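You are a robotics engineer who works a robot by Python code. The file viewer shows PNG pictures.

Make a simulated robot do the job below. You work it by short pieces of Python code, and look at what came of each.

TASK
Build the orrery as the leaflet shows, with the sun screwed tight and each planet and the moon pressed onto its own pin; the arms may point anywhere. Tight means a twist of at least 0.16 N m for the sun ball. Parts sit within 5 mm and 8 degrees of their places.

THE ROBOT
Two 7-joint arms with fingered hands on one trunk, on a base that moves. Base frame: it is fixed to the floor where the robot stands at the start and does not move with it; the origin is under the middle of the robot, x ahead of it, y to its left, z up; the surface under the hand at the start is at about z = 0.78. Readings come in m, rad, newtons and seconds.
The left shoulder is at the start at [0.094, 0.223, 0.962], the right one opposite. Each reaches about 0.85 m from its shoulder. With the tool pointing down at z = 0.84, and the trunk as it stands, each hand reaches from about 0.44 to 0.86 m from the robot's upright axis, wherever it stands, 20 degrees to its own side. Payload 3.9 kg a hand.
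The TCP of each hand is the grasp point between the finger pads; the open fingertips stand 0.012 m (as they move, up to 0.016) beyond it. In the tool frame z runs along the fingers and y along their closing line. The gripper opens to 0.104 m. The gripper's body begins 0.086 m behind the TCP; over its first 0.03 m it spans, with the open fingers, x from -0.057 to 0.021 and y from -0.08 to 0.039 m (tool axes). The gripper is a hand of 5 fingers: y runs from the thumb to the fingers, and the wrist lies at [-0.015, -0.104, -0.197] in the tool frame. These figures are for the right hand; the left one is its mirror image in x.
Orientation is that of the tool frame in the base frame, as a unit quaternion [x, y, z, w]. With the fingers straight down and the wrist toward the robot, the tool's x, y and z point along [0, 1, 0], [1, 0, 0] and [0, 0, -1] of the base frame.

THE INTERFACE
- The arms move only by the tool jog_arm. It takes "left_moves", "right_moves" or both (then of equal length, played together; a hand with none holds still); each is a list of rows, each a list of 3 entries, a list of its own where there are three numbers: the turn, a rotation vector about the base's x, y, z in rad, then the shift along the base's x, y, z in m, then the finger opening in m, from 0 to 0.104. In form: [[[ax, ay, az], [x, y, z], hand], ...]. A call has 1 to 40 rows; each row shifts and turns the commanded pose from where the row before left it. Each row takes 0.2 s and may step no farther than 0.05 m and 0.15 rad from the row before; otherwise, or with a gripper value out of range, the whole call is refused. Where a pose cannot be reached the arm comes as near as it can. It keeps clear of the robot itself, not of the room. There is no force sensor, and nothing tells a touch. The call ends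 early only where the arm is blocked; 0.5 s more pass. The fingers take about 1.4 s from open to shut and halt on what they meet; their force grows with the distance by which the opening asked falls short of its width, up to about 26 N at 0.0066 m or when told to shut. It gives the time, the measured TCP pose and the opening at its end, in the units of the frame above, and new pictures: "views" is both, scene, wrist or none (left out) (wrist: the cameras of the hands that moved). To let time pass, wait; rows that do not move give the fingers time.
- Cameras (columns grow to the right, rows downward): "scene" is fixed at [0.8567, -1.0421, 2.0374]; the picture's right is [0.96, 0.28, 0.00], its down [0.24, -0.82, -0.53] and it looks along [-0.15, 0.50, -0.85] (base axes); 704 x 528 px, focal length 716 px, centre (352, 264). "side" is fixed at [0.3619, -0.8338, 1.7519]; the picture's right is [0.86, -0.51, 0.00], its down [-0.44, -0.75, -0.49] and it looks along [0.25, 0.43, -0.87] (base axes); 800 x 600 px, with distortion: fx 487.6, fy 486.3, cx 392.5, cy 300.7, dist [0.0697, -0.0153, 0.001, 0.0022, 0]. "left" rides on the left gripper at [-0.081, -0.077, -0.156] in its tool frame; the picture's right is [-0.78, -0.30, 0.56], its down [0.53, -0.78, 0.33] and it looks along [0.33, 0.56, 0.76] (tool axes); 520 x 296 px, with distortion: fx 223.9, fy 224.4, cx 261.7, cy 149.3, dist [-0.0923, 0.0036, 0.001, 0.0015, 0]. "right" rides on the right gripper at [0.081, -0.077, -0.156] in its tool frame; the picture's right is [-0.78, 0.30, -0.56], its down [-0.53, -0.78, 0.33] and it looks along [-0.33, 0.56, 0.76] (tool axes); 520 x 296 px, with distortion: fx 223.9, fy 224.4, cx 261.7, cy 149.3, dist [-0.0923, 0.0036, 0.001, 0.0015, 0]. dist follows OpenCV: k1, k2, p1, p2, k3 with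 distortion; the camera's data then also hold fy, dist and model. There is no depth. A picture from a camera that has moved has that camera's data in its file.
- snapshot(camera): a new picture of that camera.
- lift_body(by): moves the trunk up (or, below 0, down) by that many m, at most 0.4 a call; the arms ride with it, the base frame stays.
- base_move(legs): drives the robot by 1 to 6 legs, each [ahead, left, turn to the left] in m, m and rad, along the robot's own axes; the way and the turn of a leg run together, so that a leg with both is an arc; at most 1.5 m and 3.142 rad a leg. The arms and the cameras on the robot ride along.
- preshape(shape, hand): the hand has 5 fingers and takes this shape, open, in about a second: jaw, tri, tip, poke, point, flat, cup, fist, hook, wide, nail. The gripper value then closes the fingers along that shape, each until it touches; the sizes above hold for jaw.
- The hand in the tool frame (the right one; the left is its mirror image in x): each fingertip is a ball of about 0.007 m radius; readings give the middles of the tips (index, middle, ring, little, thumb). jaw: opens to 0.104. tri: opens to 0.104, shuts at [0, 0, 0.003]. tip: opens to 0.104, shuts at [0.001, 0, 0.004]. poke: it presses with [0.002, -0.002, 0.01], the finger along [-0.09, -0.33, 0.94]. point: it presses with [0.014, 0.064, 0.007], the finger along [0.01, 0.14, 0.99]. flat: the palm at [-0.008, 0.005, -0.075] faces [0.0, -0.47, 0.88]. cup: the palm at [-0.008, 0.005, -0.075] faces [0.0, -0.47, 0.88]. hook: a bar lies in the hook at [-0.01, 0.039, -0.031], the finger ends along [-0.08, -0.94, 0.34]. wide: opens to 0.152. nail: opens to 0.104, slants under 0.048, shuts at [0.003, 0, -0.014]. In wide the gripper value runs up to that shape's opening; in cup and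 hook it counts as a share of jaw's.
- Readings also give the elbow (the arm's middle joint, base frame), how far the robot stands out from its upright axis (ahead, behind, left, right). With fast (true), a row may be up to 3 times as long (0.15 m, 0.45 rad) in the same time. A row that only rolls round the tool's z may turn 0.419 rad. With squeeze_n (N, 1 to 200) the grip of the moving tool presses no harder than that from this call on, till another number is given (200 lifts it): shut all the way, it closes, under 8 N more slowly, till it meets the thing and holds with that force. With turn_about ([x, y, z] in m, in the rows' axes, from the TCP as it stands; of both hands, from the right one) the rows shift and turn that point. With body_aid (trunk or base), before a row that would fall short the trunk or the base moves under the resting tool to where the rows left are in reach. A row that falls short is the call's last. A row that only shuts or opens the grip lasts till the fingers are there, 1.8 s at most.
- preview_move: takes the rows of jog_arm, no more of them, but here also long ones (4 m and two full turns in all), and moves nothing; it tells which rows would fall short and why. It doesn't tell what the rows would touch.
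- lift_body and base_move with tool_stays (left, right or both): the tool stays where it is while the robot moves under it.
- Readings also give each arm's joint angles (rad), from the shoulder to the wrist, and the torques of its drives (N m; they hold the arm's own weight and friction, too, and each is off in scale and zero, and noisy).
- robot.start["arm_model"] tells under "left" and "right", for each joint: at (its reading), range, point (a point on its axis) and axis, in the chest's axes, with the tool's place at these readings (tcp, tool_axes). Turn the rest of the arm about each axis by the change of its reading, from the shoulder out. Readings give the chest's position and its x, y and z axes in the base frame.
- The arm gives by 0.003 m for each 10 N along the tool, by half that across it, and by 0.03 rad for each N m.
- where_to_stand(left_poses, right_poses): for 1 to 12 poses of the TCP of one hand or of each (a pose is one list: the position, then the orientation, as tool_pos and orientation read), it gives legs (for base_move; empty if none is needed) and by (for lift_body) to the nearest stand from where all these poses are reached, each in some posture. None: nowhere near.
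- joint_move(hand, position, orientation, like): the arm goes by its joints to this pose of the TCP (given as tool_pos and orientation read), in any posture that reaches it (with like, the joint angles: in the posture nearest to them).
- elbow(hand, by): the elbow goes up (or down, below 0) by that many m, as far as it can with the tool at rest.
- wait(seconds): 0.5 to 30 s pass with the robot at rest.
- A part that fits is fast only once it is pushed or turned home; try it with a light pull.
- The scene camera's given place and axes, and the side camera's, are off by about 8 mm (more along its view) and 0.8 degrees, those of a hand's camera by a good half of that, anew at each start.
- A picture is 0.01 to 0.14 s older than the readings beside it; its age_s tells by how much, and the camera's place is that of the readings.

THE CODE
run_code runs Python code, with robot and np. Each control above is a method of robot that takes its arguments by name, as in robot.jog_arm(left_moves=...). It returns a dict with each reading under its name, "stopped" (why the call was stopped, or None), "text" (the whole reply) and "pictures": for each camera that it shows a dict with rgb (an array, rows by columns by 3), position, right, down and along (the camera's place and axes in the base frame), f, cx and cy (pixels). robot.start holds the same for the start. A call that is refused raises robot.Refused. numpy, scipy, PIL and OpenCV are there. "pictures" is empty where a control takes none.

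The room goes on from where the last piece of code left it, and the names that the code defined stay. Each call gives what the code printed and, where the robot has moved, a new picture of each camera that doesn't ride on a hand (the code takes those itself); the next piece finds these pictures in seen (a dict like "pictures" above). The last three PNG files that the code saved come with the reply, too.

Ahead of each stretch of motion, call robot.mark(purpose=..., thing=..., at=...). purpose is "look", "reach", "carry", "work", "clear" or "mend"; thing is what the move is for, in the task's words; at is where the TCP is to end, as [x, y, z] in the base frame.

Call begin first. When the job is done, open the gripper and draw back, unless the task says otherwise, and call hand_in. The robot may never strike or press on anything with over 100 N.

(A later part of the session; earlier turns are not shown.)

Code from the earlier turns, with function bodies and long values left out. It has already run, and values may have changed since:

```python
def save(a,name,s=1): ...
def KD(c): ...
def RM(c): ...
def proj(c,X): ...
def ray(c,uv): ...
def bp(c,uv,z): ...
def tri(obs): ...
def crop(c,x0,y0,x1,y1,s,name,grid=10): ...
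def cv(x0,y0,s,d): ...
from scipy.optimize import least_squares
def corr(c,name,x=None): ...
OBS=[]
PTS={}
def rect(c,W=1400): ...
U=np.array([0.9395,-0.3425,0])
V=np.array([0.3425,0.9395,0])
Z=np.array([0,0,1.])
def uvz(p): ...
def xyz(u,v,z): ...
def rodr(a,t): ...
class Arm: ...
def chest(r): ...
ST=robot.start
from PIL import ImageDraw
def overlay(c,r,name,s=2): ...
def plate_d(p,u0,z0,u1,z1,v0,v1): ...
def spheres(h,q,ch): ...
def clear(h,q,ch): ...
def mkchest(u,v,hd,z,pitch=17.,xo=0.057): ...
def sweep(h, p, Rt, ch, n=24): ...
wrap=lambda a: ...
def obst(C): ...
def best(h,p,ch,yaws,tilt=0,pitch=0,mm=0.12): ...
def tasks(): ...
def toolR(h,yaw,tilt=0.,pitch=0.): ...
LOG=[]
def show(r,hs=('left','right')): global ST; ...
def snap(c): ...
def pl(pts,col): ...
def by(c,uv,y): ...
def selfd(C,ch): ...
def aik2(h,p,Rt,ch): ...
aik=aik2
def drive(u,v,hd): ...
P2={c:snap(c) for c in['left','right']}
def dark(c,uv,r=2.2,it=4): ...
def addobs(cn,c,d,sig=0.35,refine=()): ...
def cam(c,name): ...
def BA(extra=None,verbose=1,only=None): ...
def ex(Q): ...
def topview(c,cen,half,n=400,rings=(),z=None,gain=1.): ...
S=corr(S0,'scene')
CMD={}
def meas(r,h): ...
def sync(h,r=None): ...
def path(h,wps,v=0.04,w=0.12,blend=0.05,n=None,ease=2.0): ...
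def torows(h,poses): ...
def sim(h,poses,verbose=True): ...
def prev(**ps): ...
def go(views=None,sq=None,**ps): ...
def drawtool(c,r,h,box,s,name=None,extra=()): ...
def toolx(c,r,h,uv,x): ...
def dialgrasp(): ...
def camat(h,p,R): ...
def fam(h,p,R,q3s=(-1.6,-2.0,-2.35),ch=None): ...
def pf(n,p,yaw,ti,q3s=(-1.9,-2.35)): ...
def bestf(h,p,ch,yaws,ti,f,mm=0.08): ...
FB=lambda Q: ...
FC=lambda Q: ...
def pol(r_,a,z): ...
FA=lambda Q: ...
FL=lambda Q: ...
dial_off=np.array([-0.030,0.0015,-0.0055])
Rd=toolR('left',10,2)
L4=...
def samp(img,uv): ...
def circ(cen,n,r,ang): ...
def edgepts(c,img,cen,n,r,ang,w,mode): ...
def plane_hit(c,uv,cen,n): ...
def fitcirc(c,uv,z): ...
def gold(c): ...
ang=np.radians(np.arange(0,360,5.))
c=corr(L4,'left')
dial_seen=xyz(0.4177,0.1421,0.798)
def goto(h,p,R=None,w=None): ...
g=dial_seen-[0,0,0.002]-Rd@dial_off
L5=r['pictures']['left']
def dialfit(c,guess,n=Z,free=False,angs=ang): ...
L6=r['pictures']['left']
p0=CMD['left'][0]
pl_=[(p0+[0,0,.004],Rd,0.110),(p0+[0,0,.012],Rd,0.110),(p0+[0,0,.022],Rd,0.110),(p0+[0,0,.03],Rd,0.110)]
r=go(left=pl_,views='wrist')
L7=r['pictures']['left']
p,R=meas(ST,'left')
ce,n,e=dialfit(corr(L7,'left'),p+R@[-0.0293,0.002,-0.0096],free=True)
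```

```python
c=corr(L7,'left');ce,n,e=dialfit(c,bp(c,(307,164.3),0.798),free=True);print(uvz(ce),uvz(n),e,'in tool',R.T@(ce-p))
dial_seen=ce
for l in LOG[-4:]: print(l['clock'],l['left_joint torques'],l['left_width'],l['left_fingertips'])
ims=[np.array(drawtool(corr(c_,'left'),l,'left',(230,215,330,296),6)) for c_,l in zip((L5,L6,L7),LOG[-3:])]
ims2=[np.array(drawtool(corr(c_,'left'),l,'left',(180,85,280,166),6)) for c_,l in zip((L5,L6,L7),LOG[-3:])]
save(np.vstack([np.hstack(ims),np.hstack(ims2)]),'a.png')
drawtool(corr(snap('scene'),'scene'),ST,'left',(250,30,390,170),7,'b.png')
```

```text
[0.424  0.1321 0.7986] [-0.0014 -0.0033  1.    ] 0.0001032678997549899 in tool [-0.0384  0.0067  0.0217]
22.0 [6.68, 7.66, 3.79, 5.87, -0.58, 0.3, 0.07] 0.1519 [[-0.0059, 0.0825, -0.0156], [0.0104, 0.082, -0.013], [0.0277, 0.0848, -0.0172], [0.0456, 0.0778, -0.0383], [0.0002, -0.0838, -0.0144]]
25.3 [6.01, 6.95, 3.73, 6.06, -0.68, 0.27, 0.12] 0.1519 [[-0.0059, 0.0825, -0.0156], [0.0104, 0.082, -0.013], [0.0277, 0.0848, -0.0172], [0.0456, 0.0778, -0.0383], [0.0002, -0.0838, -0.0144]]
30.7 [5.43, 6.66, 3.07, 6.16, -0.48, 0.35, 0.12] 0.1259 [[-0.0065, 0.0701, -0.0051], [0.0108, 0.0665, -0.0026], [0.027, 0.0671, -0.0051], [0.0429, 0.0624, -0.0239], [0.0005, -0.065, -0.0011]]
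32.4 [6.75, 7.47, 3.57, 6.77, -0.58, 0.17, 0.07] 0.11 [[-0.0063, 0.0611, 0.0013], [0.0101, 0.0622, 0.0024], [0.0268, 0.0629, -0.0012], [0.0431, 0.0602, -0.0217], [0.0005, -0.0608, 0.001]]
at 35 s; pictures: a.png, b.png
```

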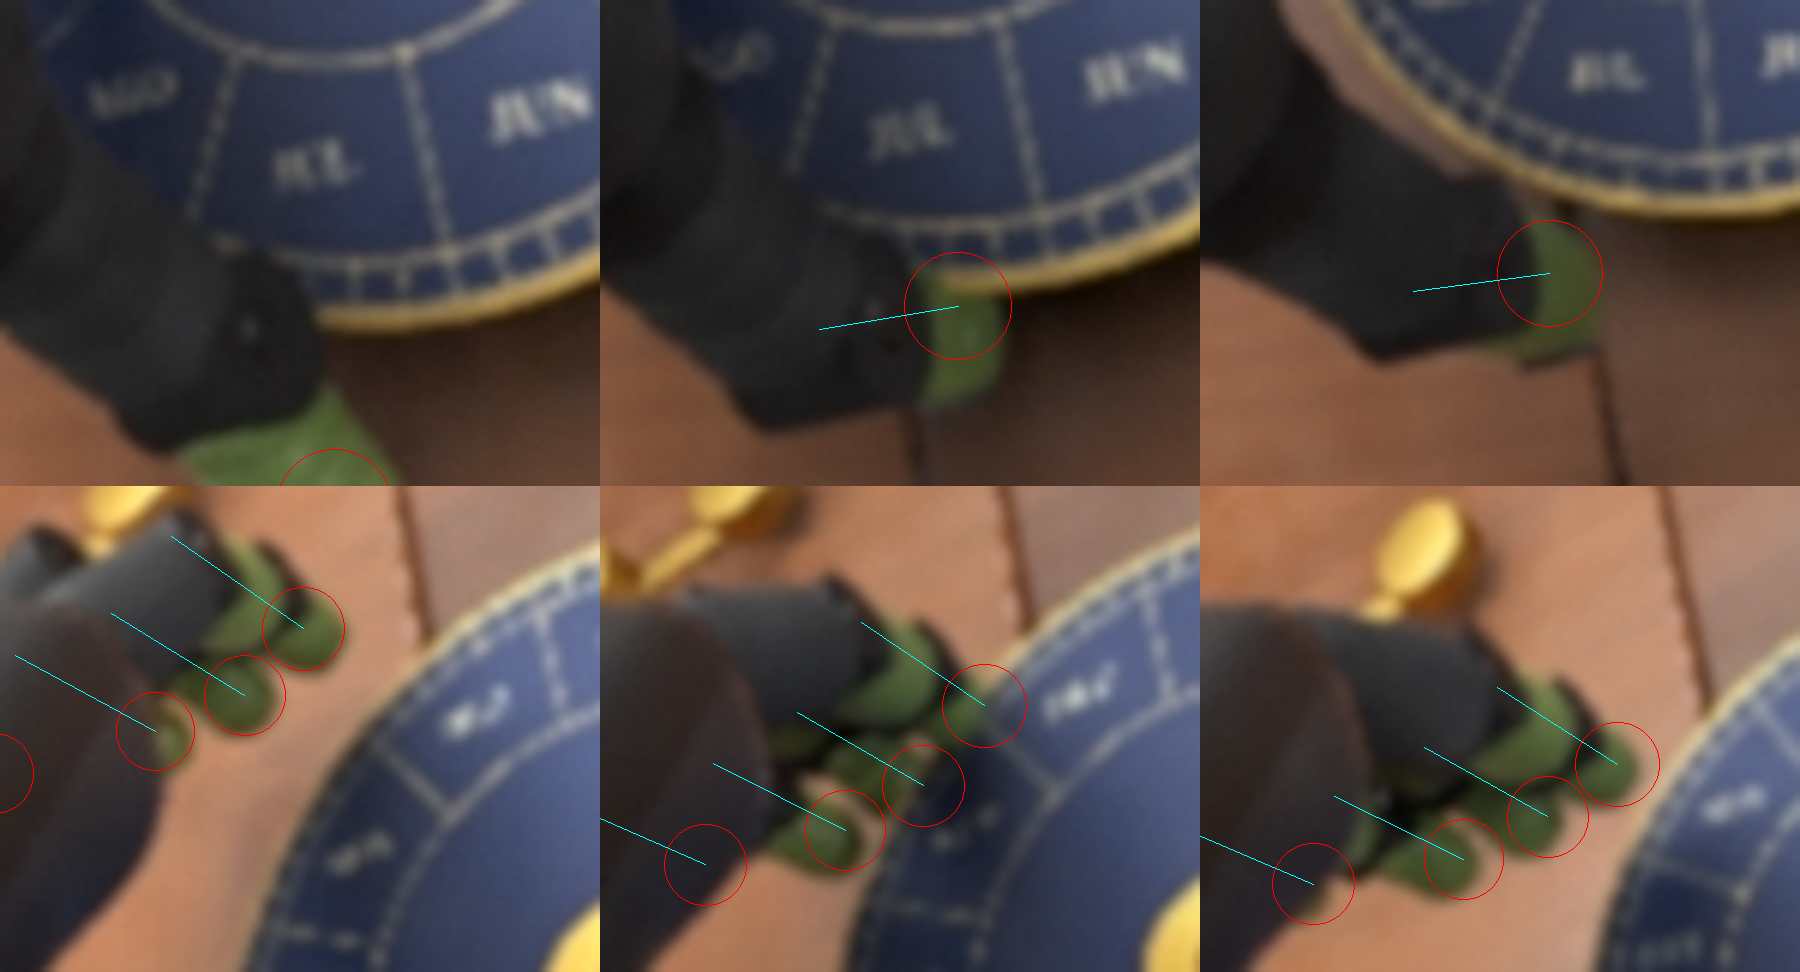

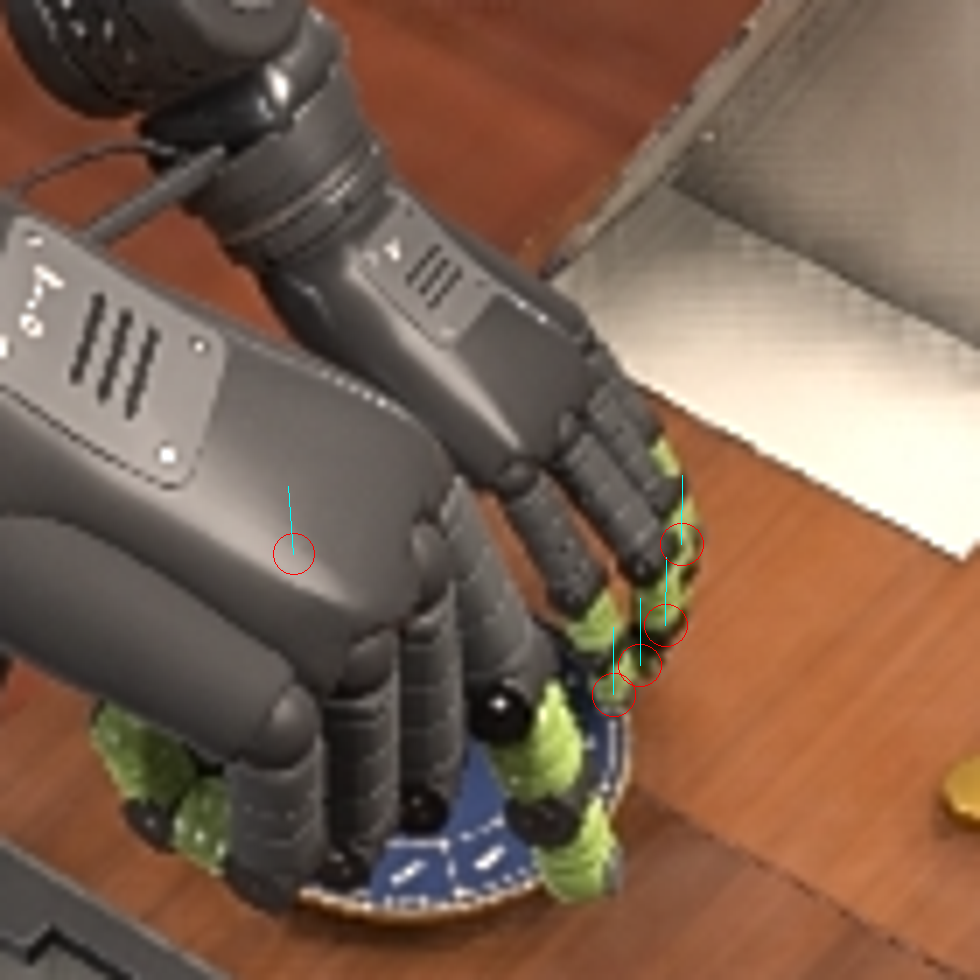

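```python
Rd=toolR('left',10,0);dial_off=np.array([0.002,0.0005,-0.013])
g=dial_seen-Rd@dial_off
robot.mark(purpose='mend',thing='dial',at=g.tolist())
pg=goto('left',g)[0];p0=CMD['left'][0]
pl_=[(p0+(pg-p0)*[.3,.3,0],CMD['left'][1],0.135),(p0+(pg-p0)*[.75,.75,0],Rd,0.152),(p0+(pg-p0)*[1,1,.1],Rd,0.152),(p0+(pg-p0)*[1,1,.35],Rd,0.152),(p0+(pg-p0)*[1,1,.75],Rd,0.152),(pg,Rd,0.152)]
r=go(left=pl_,views='wrist');L8=r['pictures']['left'];print(r['left_fingertips'])
drawtool(corr(L8,'left'),ST,'left',(0,0,520,296),3,'l.png')
p,R=meas(ST,'left');ce,n,e=dialfit(corr(L8,'left'),dial_seen,free=True,angs=ang[(ang<1.3)|(ang>2.9)]);print(uvz(ce),uvz(n),e,'in tool',R.T@(ce-p),R.T@n)
```

```text
left meas-cmd uvz [-0.3185  2.2099  0.3381] mm [ 0.0017 -0.001  -0.0035]
clock 36.5 stopped None
left uvz [0.4225 0.13   0.7857] w 0.1522 q [ 0.64  0.8  -1.76  2.17 -0.15 -1.19  1.48] el [0.175  0.3779 1.0747] clr 0.134
["left joints allow a turn about the tool's z of: [1.222, -1.571]"]
[[-0.0067, 0.0824, -0.0134], [0.0117, 0.0826, -0.0133], [0.0274, 0.0842, -0.0166], [0.0453, 0.0761, -0.036], [-0.0002, -0.0826, -0.016]]
[0.4231 0.1311 0.799 ] [ 0.0018 -0.0052  1.    ] 0.00010587221201032587 in tool [ 0.0011  0.0007 -0.0133] [-0.0039  0.0022 -1.    ]
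at 37 s; pictures: scene, side, l.png
```

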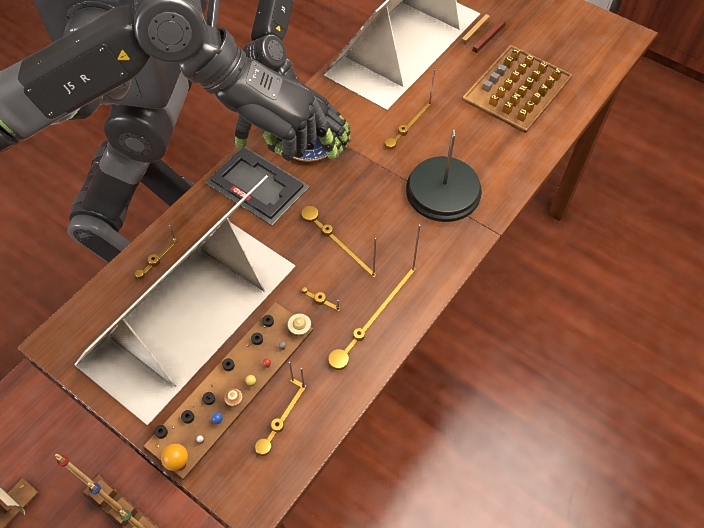

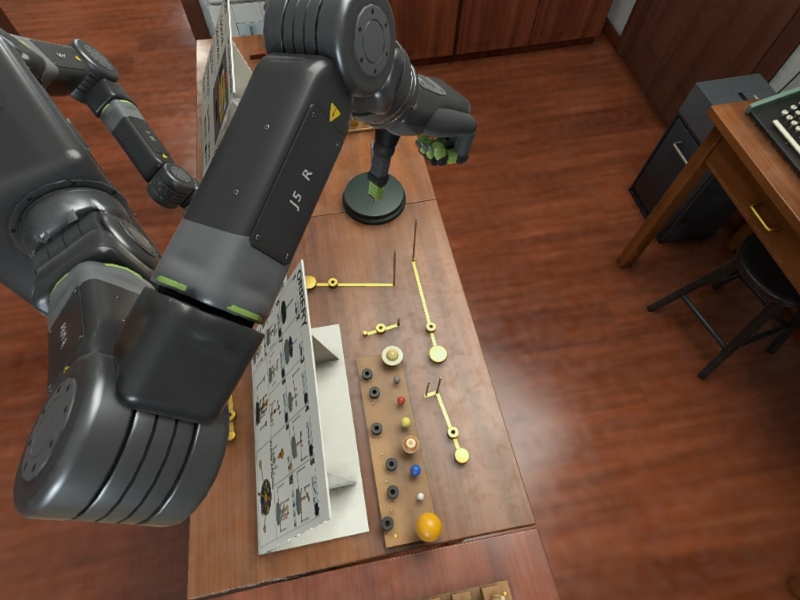

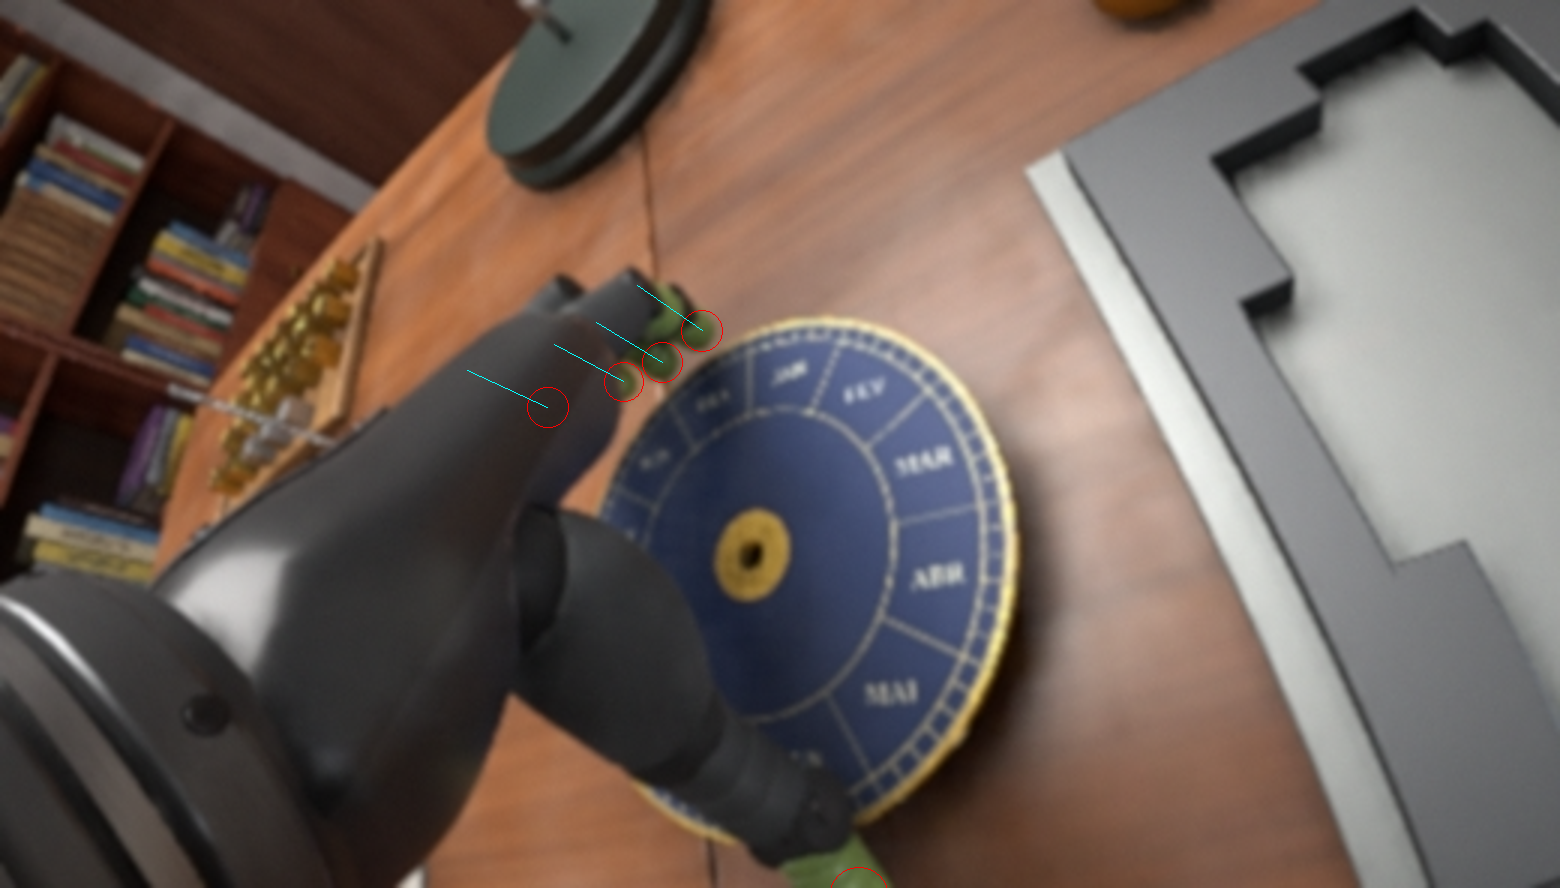

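```python
p0=CMD['left'][0]
r=go(left=[(p0,Rd,0.145),(p0,Rd,0.138),(p0,Rd,0.112)],views='wrist',sq=20);L9=r['pictures']['left'];print(r['left_fingertips'],r['left_joint torques'])
A2=ang[(ang<1.3)|(ang>2.9)]
def dial_in_hand(c,guess):
    p,R=meas(ST,'left');ce,n,e=dialfit(corr(c,'left'),p+R@guess,free=True,angs=A2);print('dial',uvz(ce),uvz(n),'e %.5f'%e,'in tool',R.T@(ce-p),R.T@n);return R.T@(ce-p),R.T@n
dih,dn=dial_in_hand(L9,[0.001,0.001,-0.013])
robot.mark(purpose='carry',thing='dial',at=(PTS['pbot']+[0,0,0.01]).tolist())
r=go(left=[(p0+[0,0,z],Rd,0.112) for z in(.004,.012,.022,.03)],views='wrist');L10=r['pictures']['left'];print(r['left_fingertips'],r['left_joint torques'])
dih,dn=dial_in_hand(L10,dih)
drawtool(corr(L10,'left'),ST,'left',(0,0,520,296),3,'l.png')
```

```text
left meas-cmd uvz [0.5867 2.6463 1.4381] mm [0.0027 0.0007 0.0009]
clock 40.4 stopped None
left uvz [0.4234 0.1304 0.7868] w 0.145 q [ 0.64  0.8  -1.76  2.17 -0.14 -1.19  1.48] el [0.1767 0.3774 1.0757] clr 0.134
["left joints allow a turn about the tool's z of: [1.222, -1.571]"]
[[-0.0057, 0.0769, -0.0109], [0.0113, 0.0781, -0.0087], [0.0273, 0.0753, -0.0096], [0.0437, 0.0702, -0.0298], [0.0, -0.0778, -0.0095]] [6.99, 4.63, 3.26, 5.92, -0.74, 0.02, 0.09]
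dial [0.4257 0.1313 0.799 ] [ 0.0021 -0.0016  1.    ] e 0.00008 in tool [ 0.0005  0.0024 -0.0122] [ 0.0009  0.0015 -1.    ]
left meas-cmd uvz [-0.7207  3.0212  1.7381] mm [ 0.0017 -0.001  -0.0019]
clock 41.8 stopped None
left uvz [0.4221 0.1308 0.8171] w 0.1248 q [ 0.69  0.83 -1.75  2.26 -0.09 -1.25  1.45] el [0.1767 0.3856 1.0855] clr 0.133
["left joints allow a turn about the tool's z of: [1.222, -1.396]"]
[[-0.0057, 0.0656, -0.0009], [0.0108, 0.0667, 0.0003], [0.0272, 0.0656, -0.0031], [0.043, 0.063, -0.0231], [0.0001, -0.0666, -0.003]] [6.89, 5.71, 3.67, 6.79, -0.62, 0.27, 0.06]
dial [0.4156 0.1166 0.8465] [-0.0097  0.0523  0.9986] e 0.00122 in tool [-0.0128 -0.0088 -0.0294] [ 0.0548  0.0007 -0.9985]
at 42 s; pictures: scene, side, l.png
```

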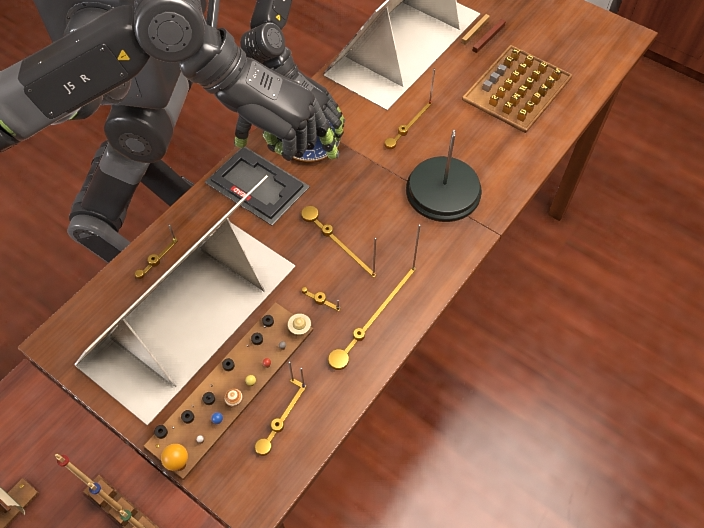

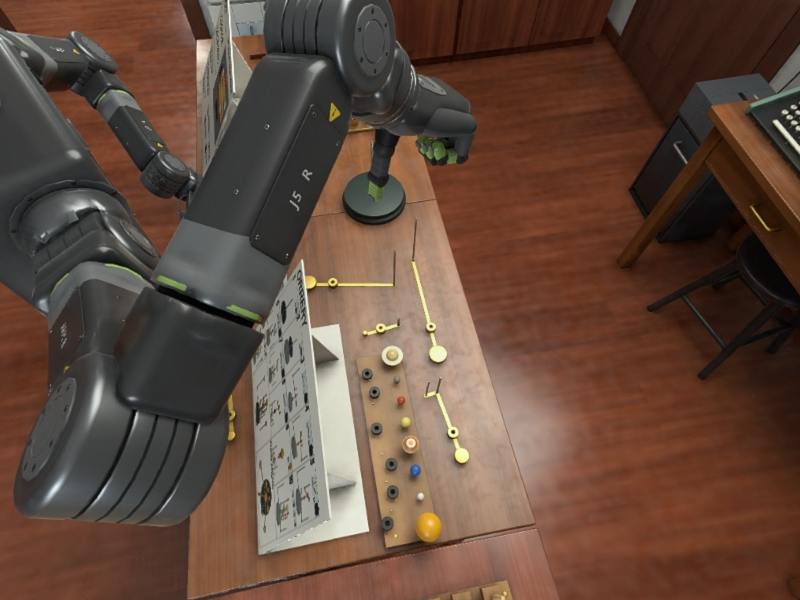

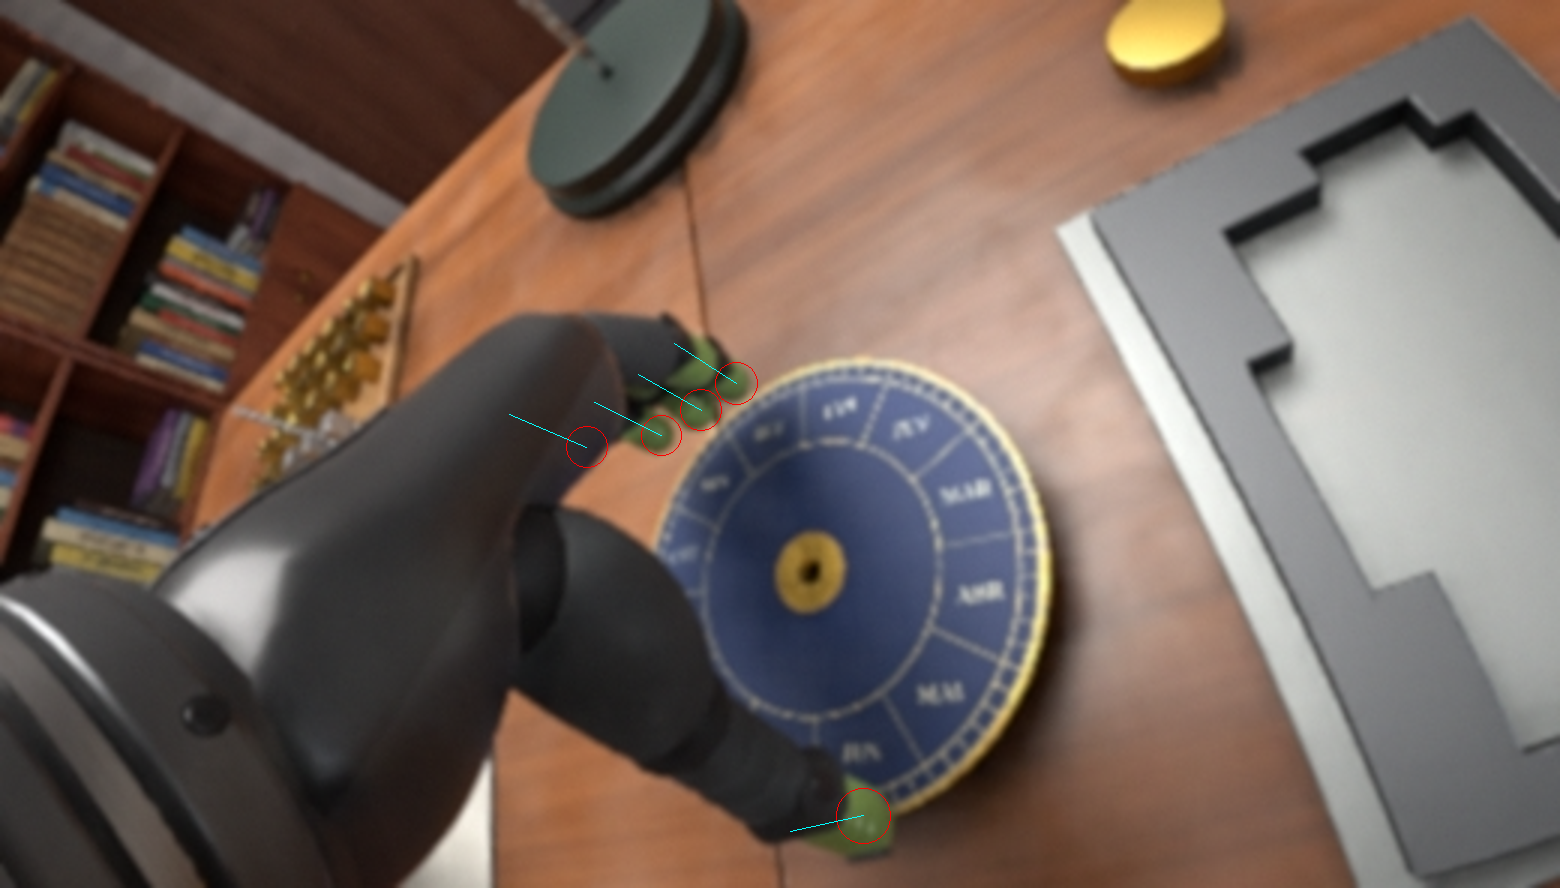

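```python
L11=snap('left');r=robot.snapshot(camera='left');print(r.get('left_width'),r.get('left_fingertips'))
c=corr(L11,'left');ce,n,e=dialfit(c,bp(c,(270,190),0.798),free=True,angs=A2);print(uvz(ce),uvz(n),e);dial_seen=ce
seq=[(L8,LOG[-3]),(L9,LOG[-2]),(L10,LOG[-1]),(L6,LOG[-5]),(L7,LOG[-4]),(P2['left'],LOG[1])]
ims=[]
for c_,l in seq:
    c2=dict(corr(c_,'left'));c2['rgb']=np.clip((c_['rgb']/255.)**0.55*255,0,255).astype(np.uint8)
    im=drawtool(c2,l,'left',(215,206,315,296),6);ImageDraw.Draw(im).text((10,10),str(l['left_width']),fill=(255,255,0));ims.append(np.array(im))
save(np.vstack([np.hstack(ims[:3]),np.hstack(ims[3:])]),'a.png')
```

```text
None None
[0.4245 0.1331 0.7994] [ 0.0061 -0.0002  1.    ] 0.00011781900796958063
at 44 s; pictures: a.png
```

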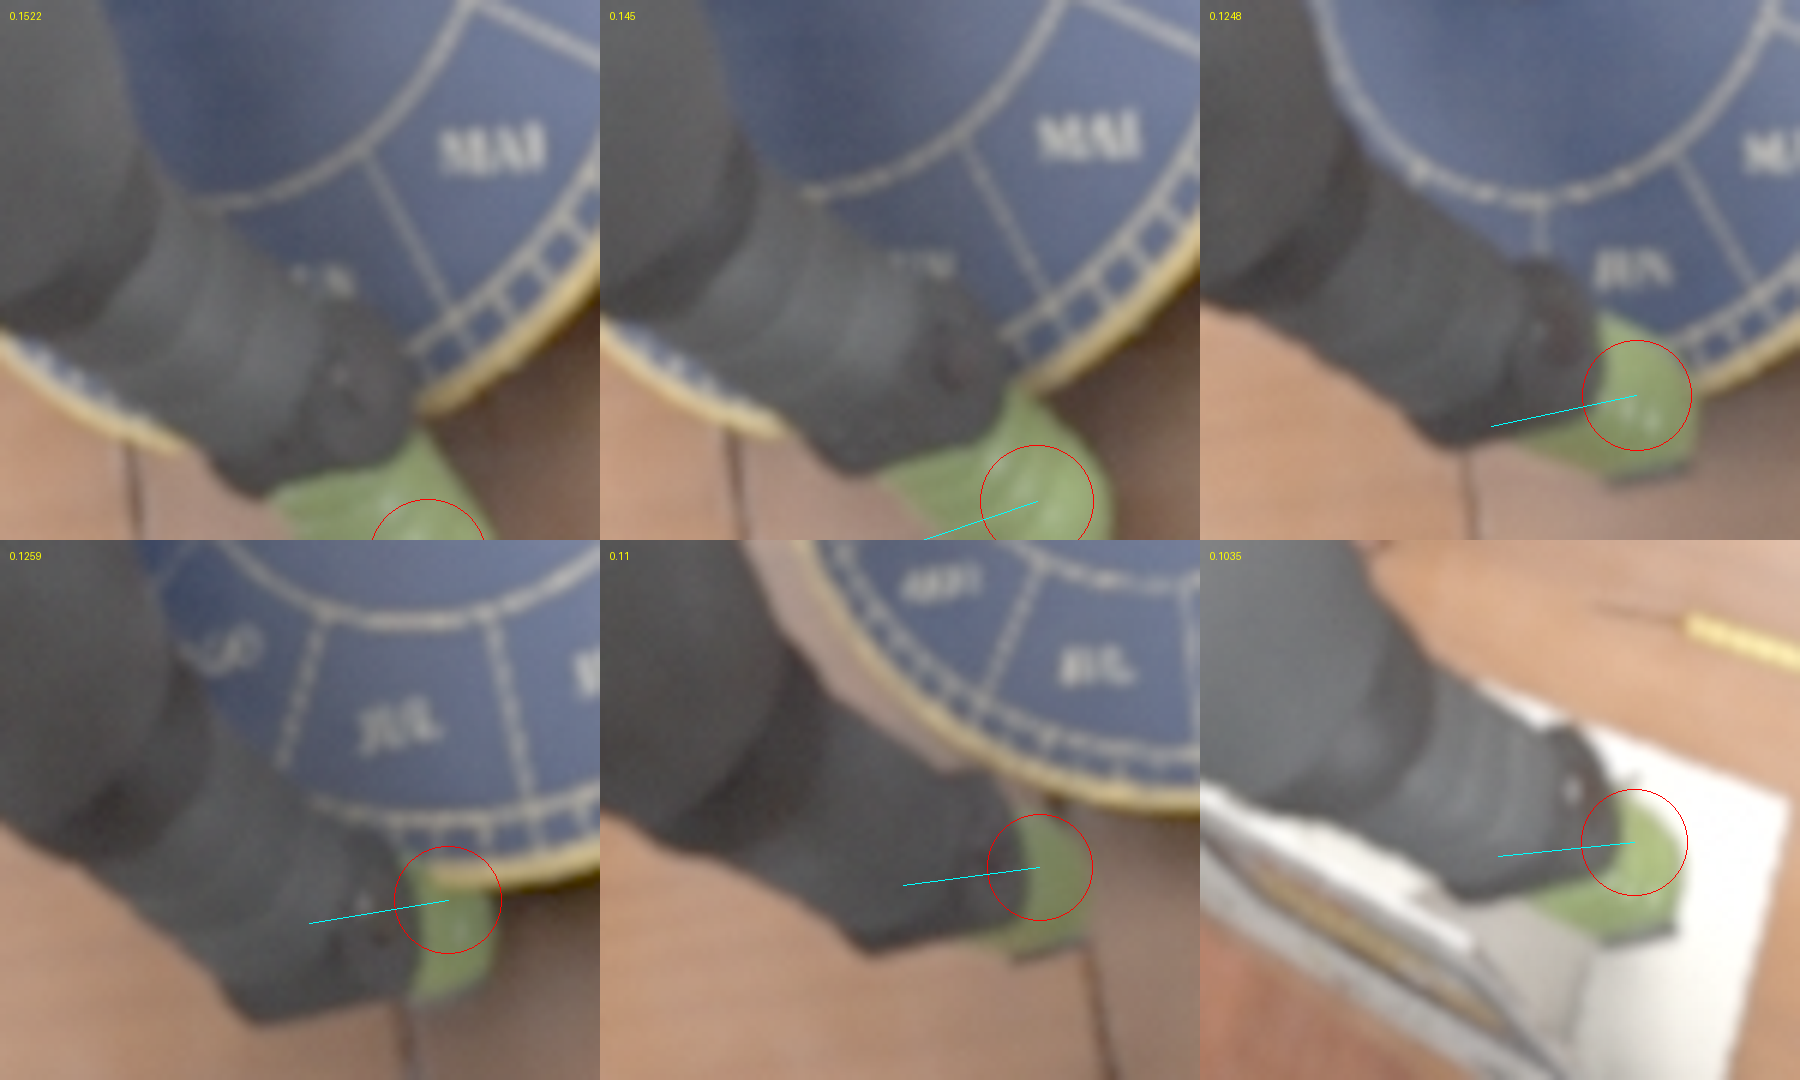

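```python
def dirv(a): return np.cos(np.radians(a))*U+np.sin(np.radians(a))*V
def cradle(h,cen,yaw,ti,off=0.062):
    R=toolR(h,yaw,ti);s=1 if h=='left' else -1
    return np.array(cen)+s*off*dirv(yaw+90)-R@[0,0,0.004],R
for nm,cen in(('dial',xyz(.4245,.133,.7875)),('dial2',xyz(.50,.12,.7875)),('ptop',xyz(.746,.196,1.0)),('pbot',xyz(.746,.196,.82))):
  for yw in(0,20,40,55):
    for h in('left','right'):
        p,R=cradle(h,cen,yw,28);o=aik(h,p,R,chest(ST))
        if o is None: print(nm,yw,h,'unreach');continue
        s=''
        for q3 in(-1.3,-1.7,-2.1,-2.4):
            m=(o['Q'][:,1]<1.57)&(np.abs(o['Q'][:,2]-q3)<0.12)&(o['Q'][:,5]<0)
            if m.any(): i=np.where(m)[0][0];s+=' | %s c%d s%d'%(' '.join('%.1f'%x for x in o['Q'][i]),o['cl'][i]*1e3,o['sd'][i]*1e3)
        print(nm,yw,h[0],s)
```

```text
dial 0 l  | 0.4 1.1 -1.3 1.9 1.1 -0.3 0.4 c4 s131 | 0.8 1.1 -1.7 1.9 0.7 -0.1 0.9 c4 s131 | 1.1 1.0 -2.2 1.9 -0.6 -0.1 2.3 c4 s131 | 1.2 1.0 -2.3 1.9 -1.0 -0.2 2.7 c4 s131
dial 0 r  | 0.1 0.3 -1.4 1.9 -0.6 -1.5 2.1 c20 s-42 | 0.4 0.3 -1.8 1.9 -0.4 -1.7 2.4 c-42 s-41 | 0.8 0.1 -2.2 1.9 -0.1 -1.8 2.8 c-50 s-41 | 0.9 0.0 -2.3 1.9 0.1 -1.8 3.0 c-36 s-41
dial 20 l  | 0.2 1.1 -1.2 2.1 -0.1 -0.4 1.7 c33 s97 | 0.6 1.2 -1.7 2.1 -0.4 -0.5 2.1 c33 s97 | 1.0 1.1 -2.2 2.1 -0.6 -0.5 2.5 c33 s97 | 1.1 1.0 -2.4 2.1 -0.7 -0.6 2.6 c33 s97
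dial 20 r  | 0.2 0.4 -1.4 2.0 -0.4 -1.2 1.9 c-21 s-3 | 0.6 0.4 -1.8 2.0 -0.3 -1.3 2.2 c-54 s7 | 0.9 0.3 -2.2 2.0 -0.2 -1.4 2.6 c-53 s7 | 1.2 0.0 -2.5 2.0 -0.0 -1.4 2.9 c-11 s7
dial 40 l  | 0.1 1.1 -1.3 2.2 -0.5 -0.8 2.2 c52 s68 | 0.5 1.1 -1.7 2.2 -0.6 -0.9 2.4 c52 s68 | 0.8 1.0 -2.1 2.2 -0.6 -1.0 2.6 c52 s68 | 1.0 1.0 -2.3 2.2 -0.6 -1.1 2.7 c52 s68
dial 40 r  | 0.3 0.5 -1.3 1.9 -0.1 -0.9 1.4 c-40 s41 | 0.7 0.5 -1.8 1.9 -0.1 -0.9 1.9 c-53 s60 | 1.0 0.4 -2.2 1.9 -0.2 -1.0 2.3 c-54 s64 | 1.3 0.2 -2.5 1.9 -0.2 -1.0 2.8 c-18 s64
dial 55 l  | -0.1 1.0 -1.2 2.2 -0.6 -1.1 2.3 c67 s32 | 0.3 1.0 -1.6 2.2 -0.6 -1.2 2.4 c67 s32 | 0.7 0.9 -2.1 2.2 -0.5 -1.4 2.7 c67 s32 | 0.9 0.8 -2.4 2.2 -0.5 -1.4 2.9 c67 s32
dial 55 r  | 0.5 0.5 -1.4 1.8 0.3 -0.7 1.1 c-54 s85 | 0.8 0.5 -1.7 1.8 0.2 -0.6 1.5 c-49 s102 | 1.1 0.4 -2.2 1.8 -0.1 -0.6 2.1 c-42 s113 | 1.4 0.2 -2.5 1.8 -0.3 -0.7 2.7 c-10 s113
dial2 0 l  | 0.5 0.9 -1.2 1.8 1.1 -0.4 0.4 c-29 s176 | 0.9 0.9 -1.7 1.8 0.9 -0.2 0.8 c-29 s176 | 1.1 0.9 -2.1 1.8 0.1 -0.1 1.7 c-29 s176 | 1.3 0.8 -2.3 1.8 -0.8 -0.2 2.8 c-29 s176
dial2 0 r  | 0.3 0.4 -1.4 1.9 -0.4 -1.4 2.1 c-26 s4 | 0.6 0.4 -1.8 1.9 -0.3 -1.5 2.5 c-51 s21 | 0.9 0.3 -2.2 1.9 -0.0 -1.6 2.8 c-49 s21 | 1.1 0.2 -2.3 1.9 0.1 -1.6 3.0 c-37 s21
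dial2 20 l  | 0.3 0.9 -1.2 1.9 0.2 -0.5 1.4 c34 s141 | 0.8 1.0 -1.7 1.9 -0.1 -0.5 2.0 c34 s141 | 1.0 0.9 -2.1 1.9 -0.3 -0.5 2.3 c34 s141 | 1.2 0.8 -2.4 1.9 -0.5 -0.6 2.6 c34 s141
dial2 20 r  | 0.4 0.6 -1.4 2.0 -0.2 -1.1 1.9 c-53 s49 | 0.7 0.6 -1.8 2.0 -0.2 -1.1 2.2 c-52 s59 | 1.0 0.4 -2.2 2.0 -0.1 -1.2 2.6 c-51 s64 | 1.3 0.2 -2.5 2.0 -0.1 -1.2 3.0 c-28 s64
dial2 40 l  | 0.2 0.9 -1.2 2.1 -0.3 -0.9 2.0 c79 s75 | 0.5 0.9 -1.6 2.1 -0.3 -0.9 2.2 c79 s75 | 0.9 0.9 -2.1 2.1 -0.4 -1.0 2.5 c79 s75 | 1.1 0.8 -2.3 2.1 -0.4 -1.1 2.7 c79 s75
dial2 40 r  | 0.5 0.6 -1.4 1.9 0.1 -0.7 1.4 c-55 s102 | 0.8 0.6 -1.7 1.9 0.0 -0.7 1.8 c-38 s112 | 1.1 0.5 -2.2 1.9 -0.2 -0.7 2.4 c-33 s122 | 1.3 0.3 -2.5 1.9 -0.3 -0.8 2.7 c-32 s122
dial2 55 l  | 0.1 0.8 -1.2 2.1 -0.4 -1.1 2.1 c98 s30 | 0.5 0.8 -1.6 2.1 -0.4 -1.3 2.4 c98 s30 | 0.8 0.8 -2.1 2.1 -0.3 -1.3 2.7 c98 s30 | 1.0 0.7 -2.3 2.1 -0.3 -1.4 2.8 c98 s30
dial2 55 r  | 0.6 0.6 -1.3 1.7 0.6 -0.6 0.9 c-45 s139 | 0.9 0.6 -1.7 1.7 0.4 -0.5 1.3 c-12 s156 | 1.2 0.5 -2.2 1.7 -0.1 -0.4 2.1 c-6 s167 | 1.4 0.3 -2.5 1.7 -0.4 -0.5 2.7 c0 s172
ptop 0 l  | 1.2 0.5 -1.2 1.1 1.6 -0.9 0.1 c69 s250 | 1.4 0.5 -1.7 1.1 2.1 -0.7 -0.0 c101 s262 | 1.6 0.5 -2.0 1.1 2.5 -0.6 -0.2 c121 s259
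ptop 0 r  | 1.2 0.5 -1.4 1.8 0.5 -1.3 1.9 c76 s217 | 1.4 0.5 -1.7 1.8 0.6 -1.2 2.2 c126 s228 | 1.8 0.4 -2.1 1.8 0.7 -1.0 2.5 c156 s228 | 2.0 0.2 -2.5 1.8 0.8 -0.8 2.8 c164 s209
ptop 20 l  | 1.2 0.6 -1.3 1.5 1.2 -0.8 0.9 c69 s266 | 1.4 0.7 -1.7 1.5 1.3 -0.6 1.0 c91 s275 | 1.7 0.6 -2.1 1.5 1.5 -0.4 1.1 c108 s273 | 1.8 0.5 -2.3 1.5 1.6 -0.2 1.1 c112 s262
ptop 20 r  | 1.2 0.6 -1.4 1.7 0.8 -1.0 1.5 c91 s246 | 1.5 0.6 -1.8 1.7 0.8 -0.8 1.7 c143 s254 | 1.8 0.5 -2.2 1.7 0.8 -0.6 2.1 c171 s249 | 2.0 0.3 -2.5 1.7 0.7 -0.4 2.5 c176 s230
ptop 40 l  | 1.1 0.6 -1.3 1.7 0.7 -1.0 1.5 c63 s245 | 1.4 0.7 -1.7 1.7 0.8 -0.9 1.7 c85 s255 | 1.7 0.6 -2.0 1.7 0.8 -0.7 2.0 c101 s257 | 1.9 0.5 -2.4 1.7 0.7 -0.5 2.3 c101 s249
ptop 40 r  | 1.3 0.6 -1.4 1.4 1.3 -0.7 0.8 c103 s258 | 1.5 0.5 -1.8 1.4 1.4 -0.5 0.9 c146 s265 | 1.7 0.5 -2.1 1.4 1.7 -0.3 0.9 c181 s258 | 1.9 0.4 -2.4 1.4 2.3 -0.1 0.5 c204 s239
ptop 55 l  | 1.1 0.6 -1.3 1.8 0.5 -1.3 1.8 c64 s222 | 1.4 0.6 -1.6 1.8 0.6 -1.2 2.1 c89 s234 | 1.6 0.6 -2.0 1.8 0.7 -1.0 2.3 c112 s237 | 1.9 0.4 -2.3 1.8 0.7 -0.9 2.5 c121 s232
ptop 55 r  | 1.3 0.4 -1.4 1.1 1.7 -0.8 0.2 c110 s247 | 1.5 0.4 -1.8 1.1 2.1 -0.6 0.1 c143 s253 | 1.7 0.4 -2.2 1.1 2.7 -0.5 -0.2 c180 s245
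pbot 0 l  | 1.0 0.2 -1.2 0.6 1.9 -0.7 -0.5 c-38 s197 | 1.1 0.3 -1.7 0.6 2.4 -0.6 -0.6 c-22 s209 | 1.2 0.2 -2.0 0.6 2.8 -0.6 -0.7 c-10 s213
pbot 0 r  | 0.8 0.4 -1.3 1.4 0.1 -1.0 1.9 c-20 s175 | 1.1 0.4 -1.7 1.4 0.2 -1.0 2.3 c27 s208 | 1.3 0.3 -2.2 1.4 0.3 -0.9 2.6 c57 s222 | 1.5 0.2 -2.4 1.4 0.4 -0.8 2.9 c76 s223
pbot 20 l  | 0.9 0.5 -1.2 1.1 1.1 -0.5 0.5 c-42 s212 | 1.1 0.5 -1.7 1.1 1.3 -0.3 0.7 c-38 s237 | 1.3 0.4 -2.0 1.1 1.4 -0.1 0.9 c-23 s244 | 1.4 0.3 -2.3 1.1 -1.4 -0.0 -2.3 c-7 s242
pbot 20 r  | 0.8 0.4 -1.3 1.3 0.5 -0.7 1.4 c0 s203 | 1.1 0.4 -1.8 1.3 0.4 -0.5 1.9 c56 s229 | 1.4 0.3 -2.2 1.3 0.3 -0.4 2.4 c80 s237 | 1.5 0.2 -2.5 1.3 0.1 -0.4 2.9 c93 s230
pbot 40 l  | 0.8 0.5 -1.2 1.4 0.4 -0.7 1.5 c-26 s203 | 1.1 0.5 -1.7 1.4 0.4 -0.6 1.9 c-37 s233 | 1.3 0.5 -2.0 1.4 0.3 -0.5 2.2 c-32 s245 | 1.4 0.4 -2.3 1.4 0.2 -0.5 2.6 c-12 s246
pbot 40 r  | 0.9 0.4 -1.3 1.0 1.3 -0.5 0.4 c16 s203 | 1.1 0.4 -1.8 1.0 1.6 -0.3 0.5 c60 s224 | 1.3 0.3 -2.2 1.0 2.4 -0.1 0.1 c98 s230 | 1.4 0.2 -2.5 1.0 -2.1 -0.1 -1.5 c110 s226
pbot 55 l  | 0.7 0.5 -1.2 1.5 0.1 -1.0 1.8 c8 s182 | 1.0 0.5 -1.7 1.5 0.2 -0.9 2.2 c-4 s213 | 1.2 0.4 -2.0 1.5 0.3 -0.9 2.5 c-5 s227 | 1.4 0.3 -2.3 1.5 0.3 -0.8 2.7 c10 s233
pbot 55 r  | 1.0 0.2 -1.3 0.6 1.9 -0.7 -0.4 c27 s189 | 1.1 0.2 -1.8 0.6 2.4 -0.6 -0.5 c52 s201 | 1.2 0.2 -2.1 0.6 2.9 -0.5 -0.7 c67 s205 | 1.3 0.1 -2.5 0.6 -2.8 -0.5 -0.9 c83 s205
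at 44 s; pictures: none, as the robot has not moved
```

```python
dial_off=np.array([0.002,0.0025,-0.0115]);g=dial_seen-Rd@dial_off
robot.mark(purpose='mend',thing='dial',at=g.tolist())
pg=goto('left',g)[0];p0=CMD['left'][0];print(uvz(pg-p0))
pl_=[(p0+(pg-p0)*[.5,.5,0],Rd,0.135),(p0+(pg-p0)*[1,1,.05],Rd,0.152),(p0+(pg-p0)*[1,1,.3],Rd,0.152),(p0+(pg-p0)*[1,1,.7],Rd,0.152),(pg,Rd,0.152),(pg-[0,0,.001],Rd,0.148),(pg-[0,0,.002],Rd,0.11),(pg-[0,0,.003],Rd,0.11),(pg-[0,0,.003],Rd,0.11),(pg-[0,0,.003],Rd,0.11)]
r=go(left=pl_,views='wrist',sq=20);L12=r['pictures']['left'];print(r['left_fingertips'],r['left_joint torques'])
dih,dn=dial_in_hand(L12,dial_off)
drawtool(corr(L12,'left'),ST,'left',(0,0,520,296),3,'l.png')
print(uvz(bp(S,(185,22),0)))
```

```text
[ 0.0003 -0.0001 -0.0292]
left meas-cmd uvz [-0.0278  1.9011  3.7066] mm [-0.0007  0.0027 -0.0019]
clock 47.2 stopped None
left uvz [0.4231 0.1296 0.7869] w 0.1312 q [ 0.64  0.8  -1.75  2.17 -0.14 -1.19  1.48] el [0.1776 0.3785 1.0736] clr 0.133
["left joints allow a turn about the tool's z of: [1.222, -1.571]"]
[[-0.0077, 0.0752, -0.0071], [0.012, 0.0718, -0.0044], [0.0277, 0.0696, -0.0049], [0.0431, 0.0645, -0.024], [-0.0012, -0.0734, -0.0072]] [5.42, 6.13, 2.26, 4.6, -0.43, -0.16, 0.01]
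dial [0.4245 0.1325 0.7997] [ 0.001  -0.0057  1.    ] e 0.00007 in tool [ 0.0027  0.0018 -0.0128] [-0.0061 -0.0028 -1.    ]
[-0.8597  0.8382  0.    ]
at 47 s; pictures: scene, side, l.png
```

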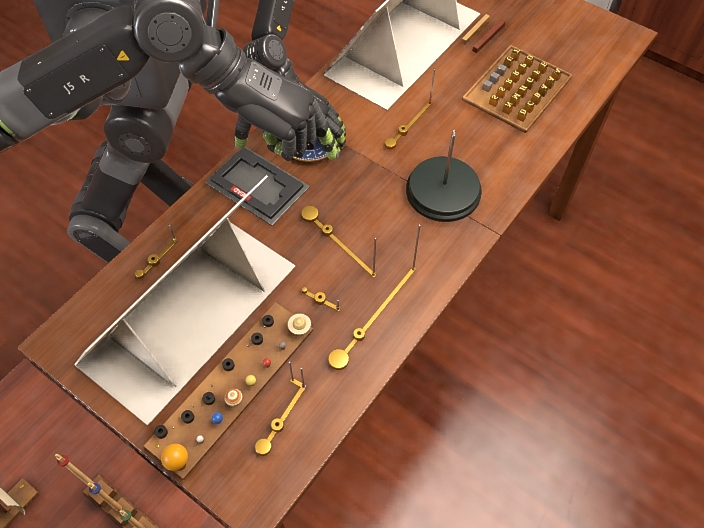

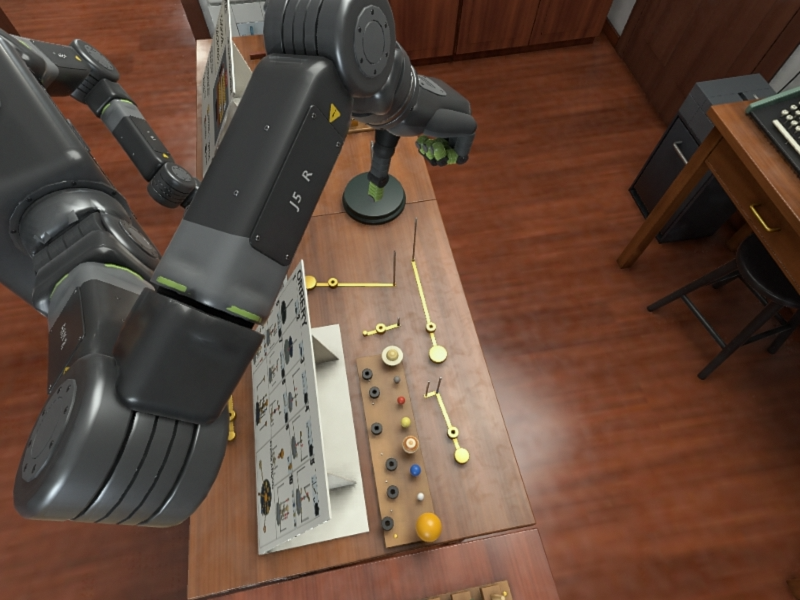

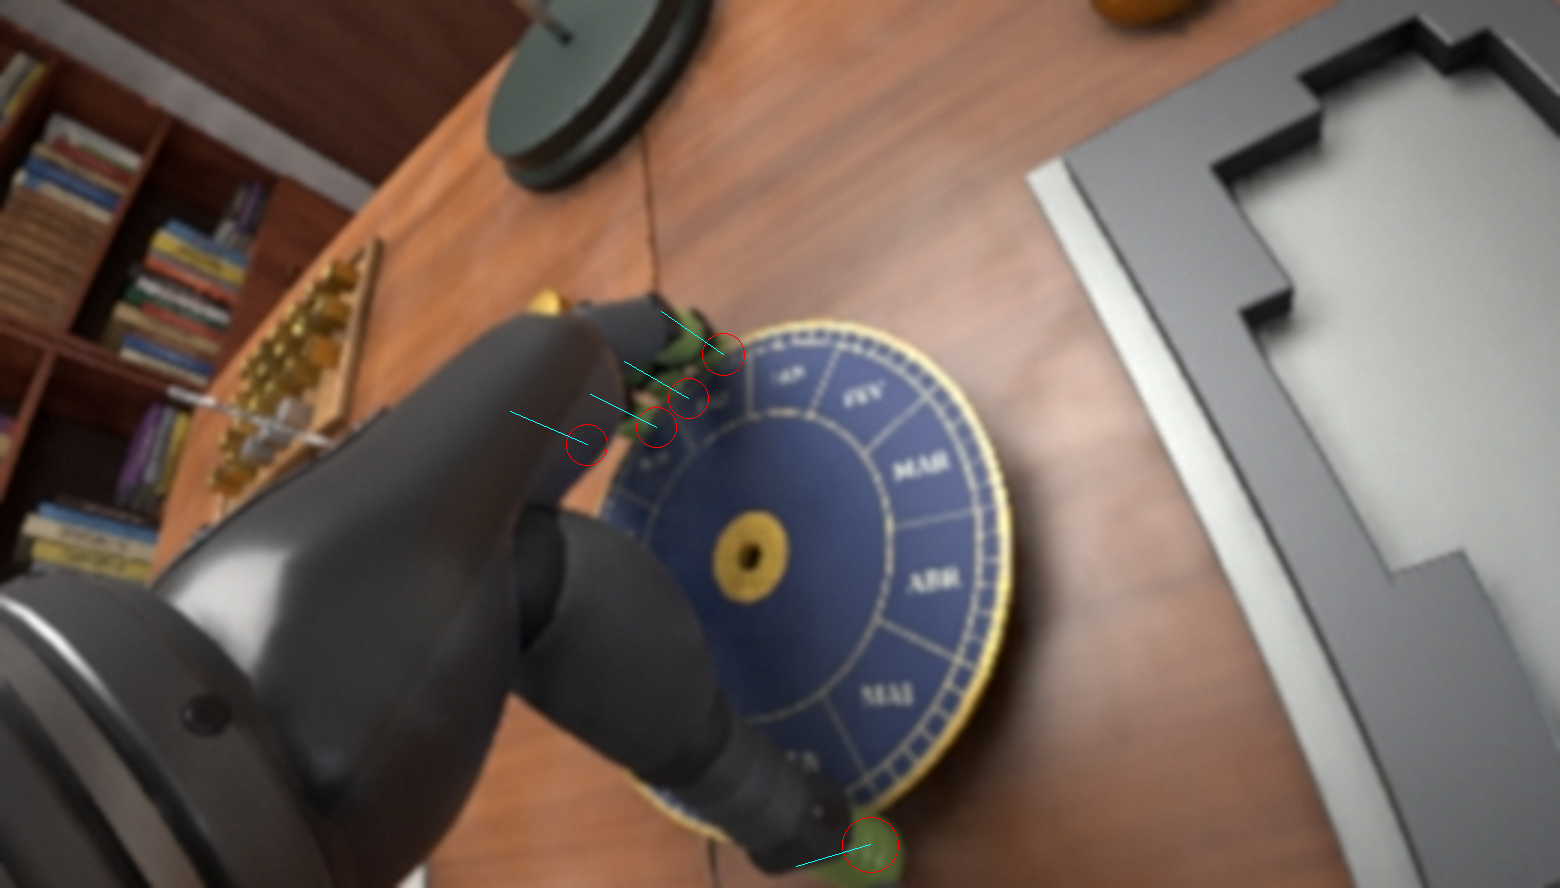

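```python
robot.mark(purpose='carry',thing='dial',at=(PTS['pbot']+[0,0,0.01]).tolist())
p0=CMD['left'][0]
r=go(left=[(p0+[0,0,z],Rd,0.11) for z in(.002,.005,.009,.014,.018)],views='wrist');L13=r['pictures']['left'];print(r['left_fingertips'],r['left_joint torques'])
dih,dn=dial_in_hand(L13,dih)
drawtool(corr(L13,'left'),ST,'left',(0,0,520,296),3,'l.png')
```

```text
left meas-cmd uvz [2.4159 1.6212 5.3066] mm [ 0.002   0.0035 -0.0035]
clock 49.1 stopped None
left uvz [0.4256 0.1293 0.8065] w 0.1145 q [ 0.68  0.82 -1.75  2.22 -0.1  -1.23  1.46] el [0.1773 0.3829 1.0833] clr 0.132
["left joints allow a turn about the tool's z of: [1.222, -1.047]"]
[[-0.007, 0.058, 0.0009], [0.0112, 0.0589, 0.0021], [0.0271, 0.0629, -0.0018], [0.0434, 0.0574, -0.0187], [0.0007, -0.0515, 0.0017]] [4.51, 6.54, 0.88, 4.38, 0.09, 0.0, -0.04]
dial [0.4114 0.1162 0.8421] [-0.1174  0.0013  0.9931] e 0.00124 in tool [-0.0104 -0.0163 -0.0356] [ 0.0238 -0.1185 -0.9927]
at 49 s; pictures: scene, side, l.png
```

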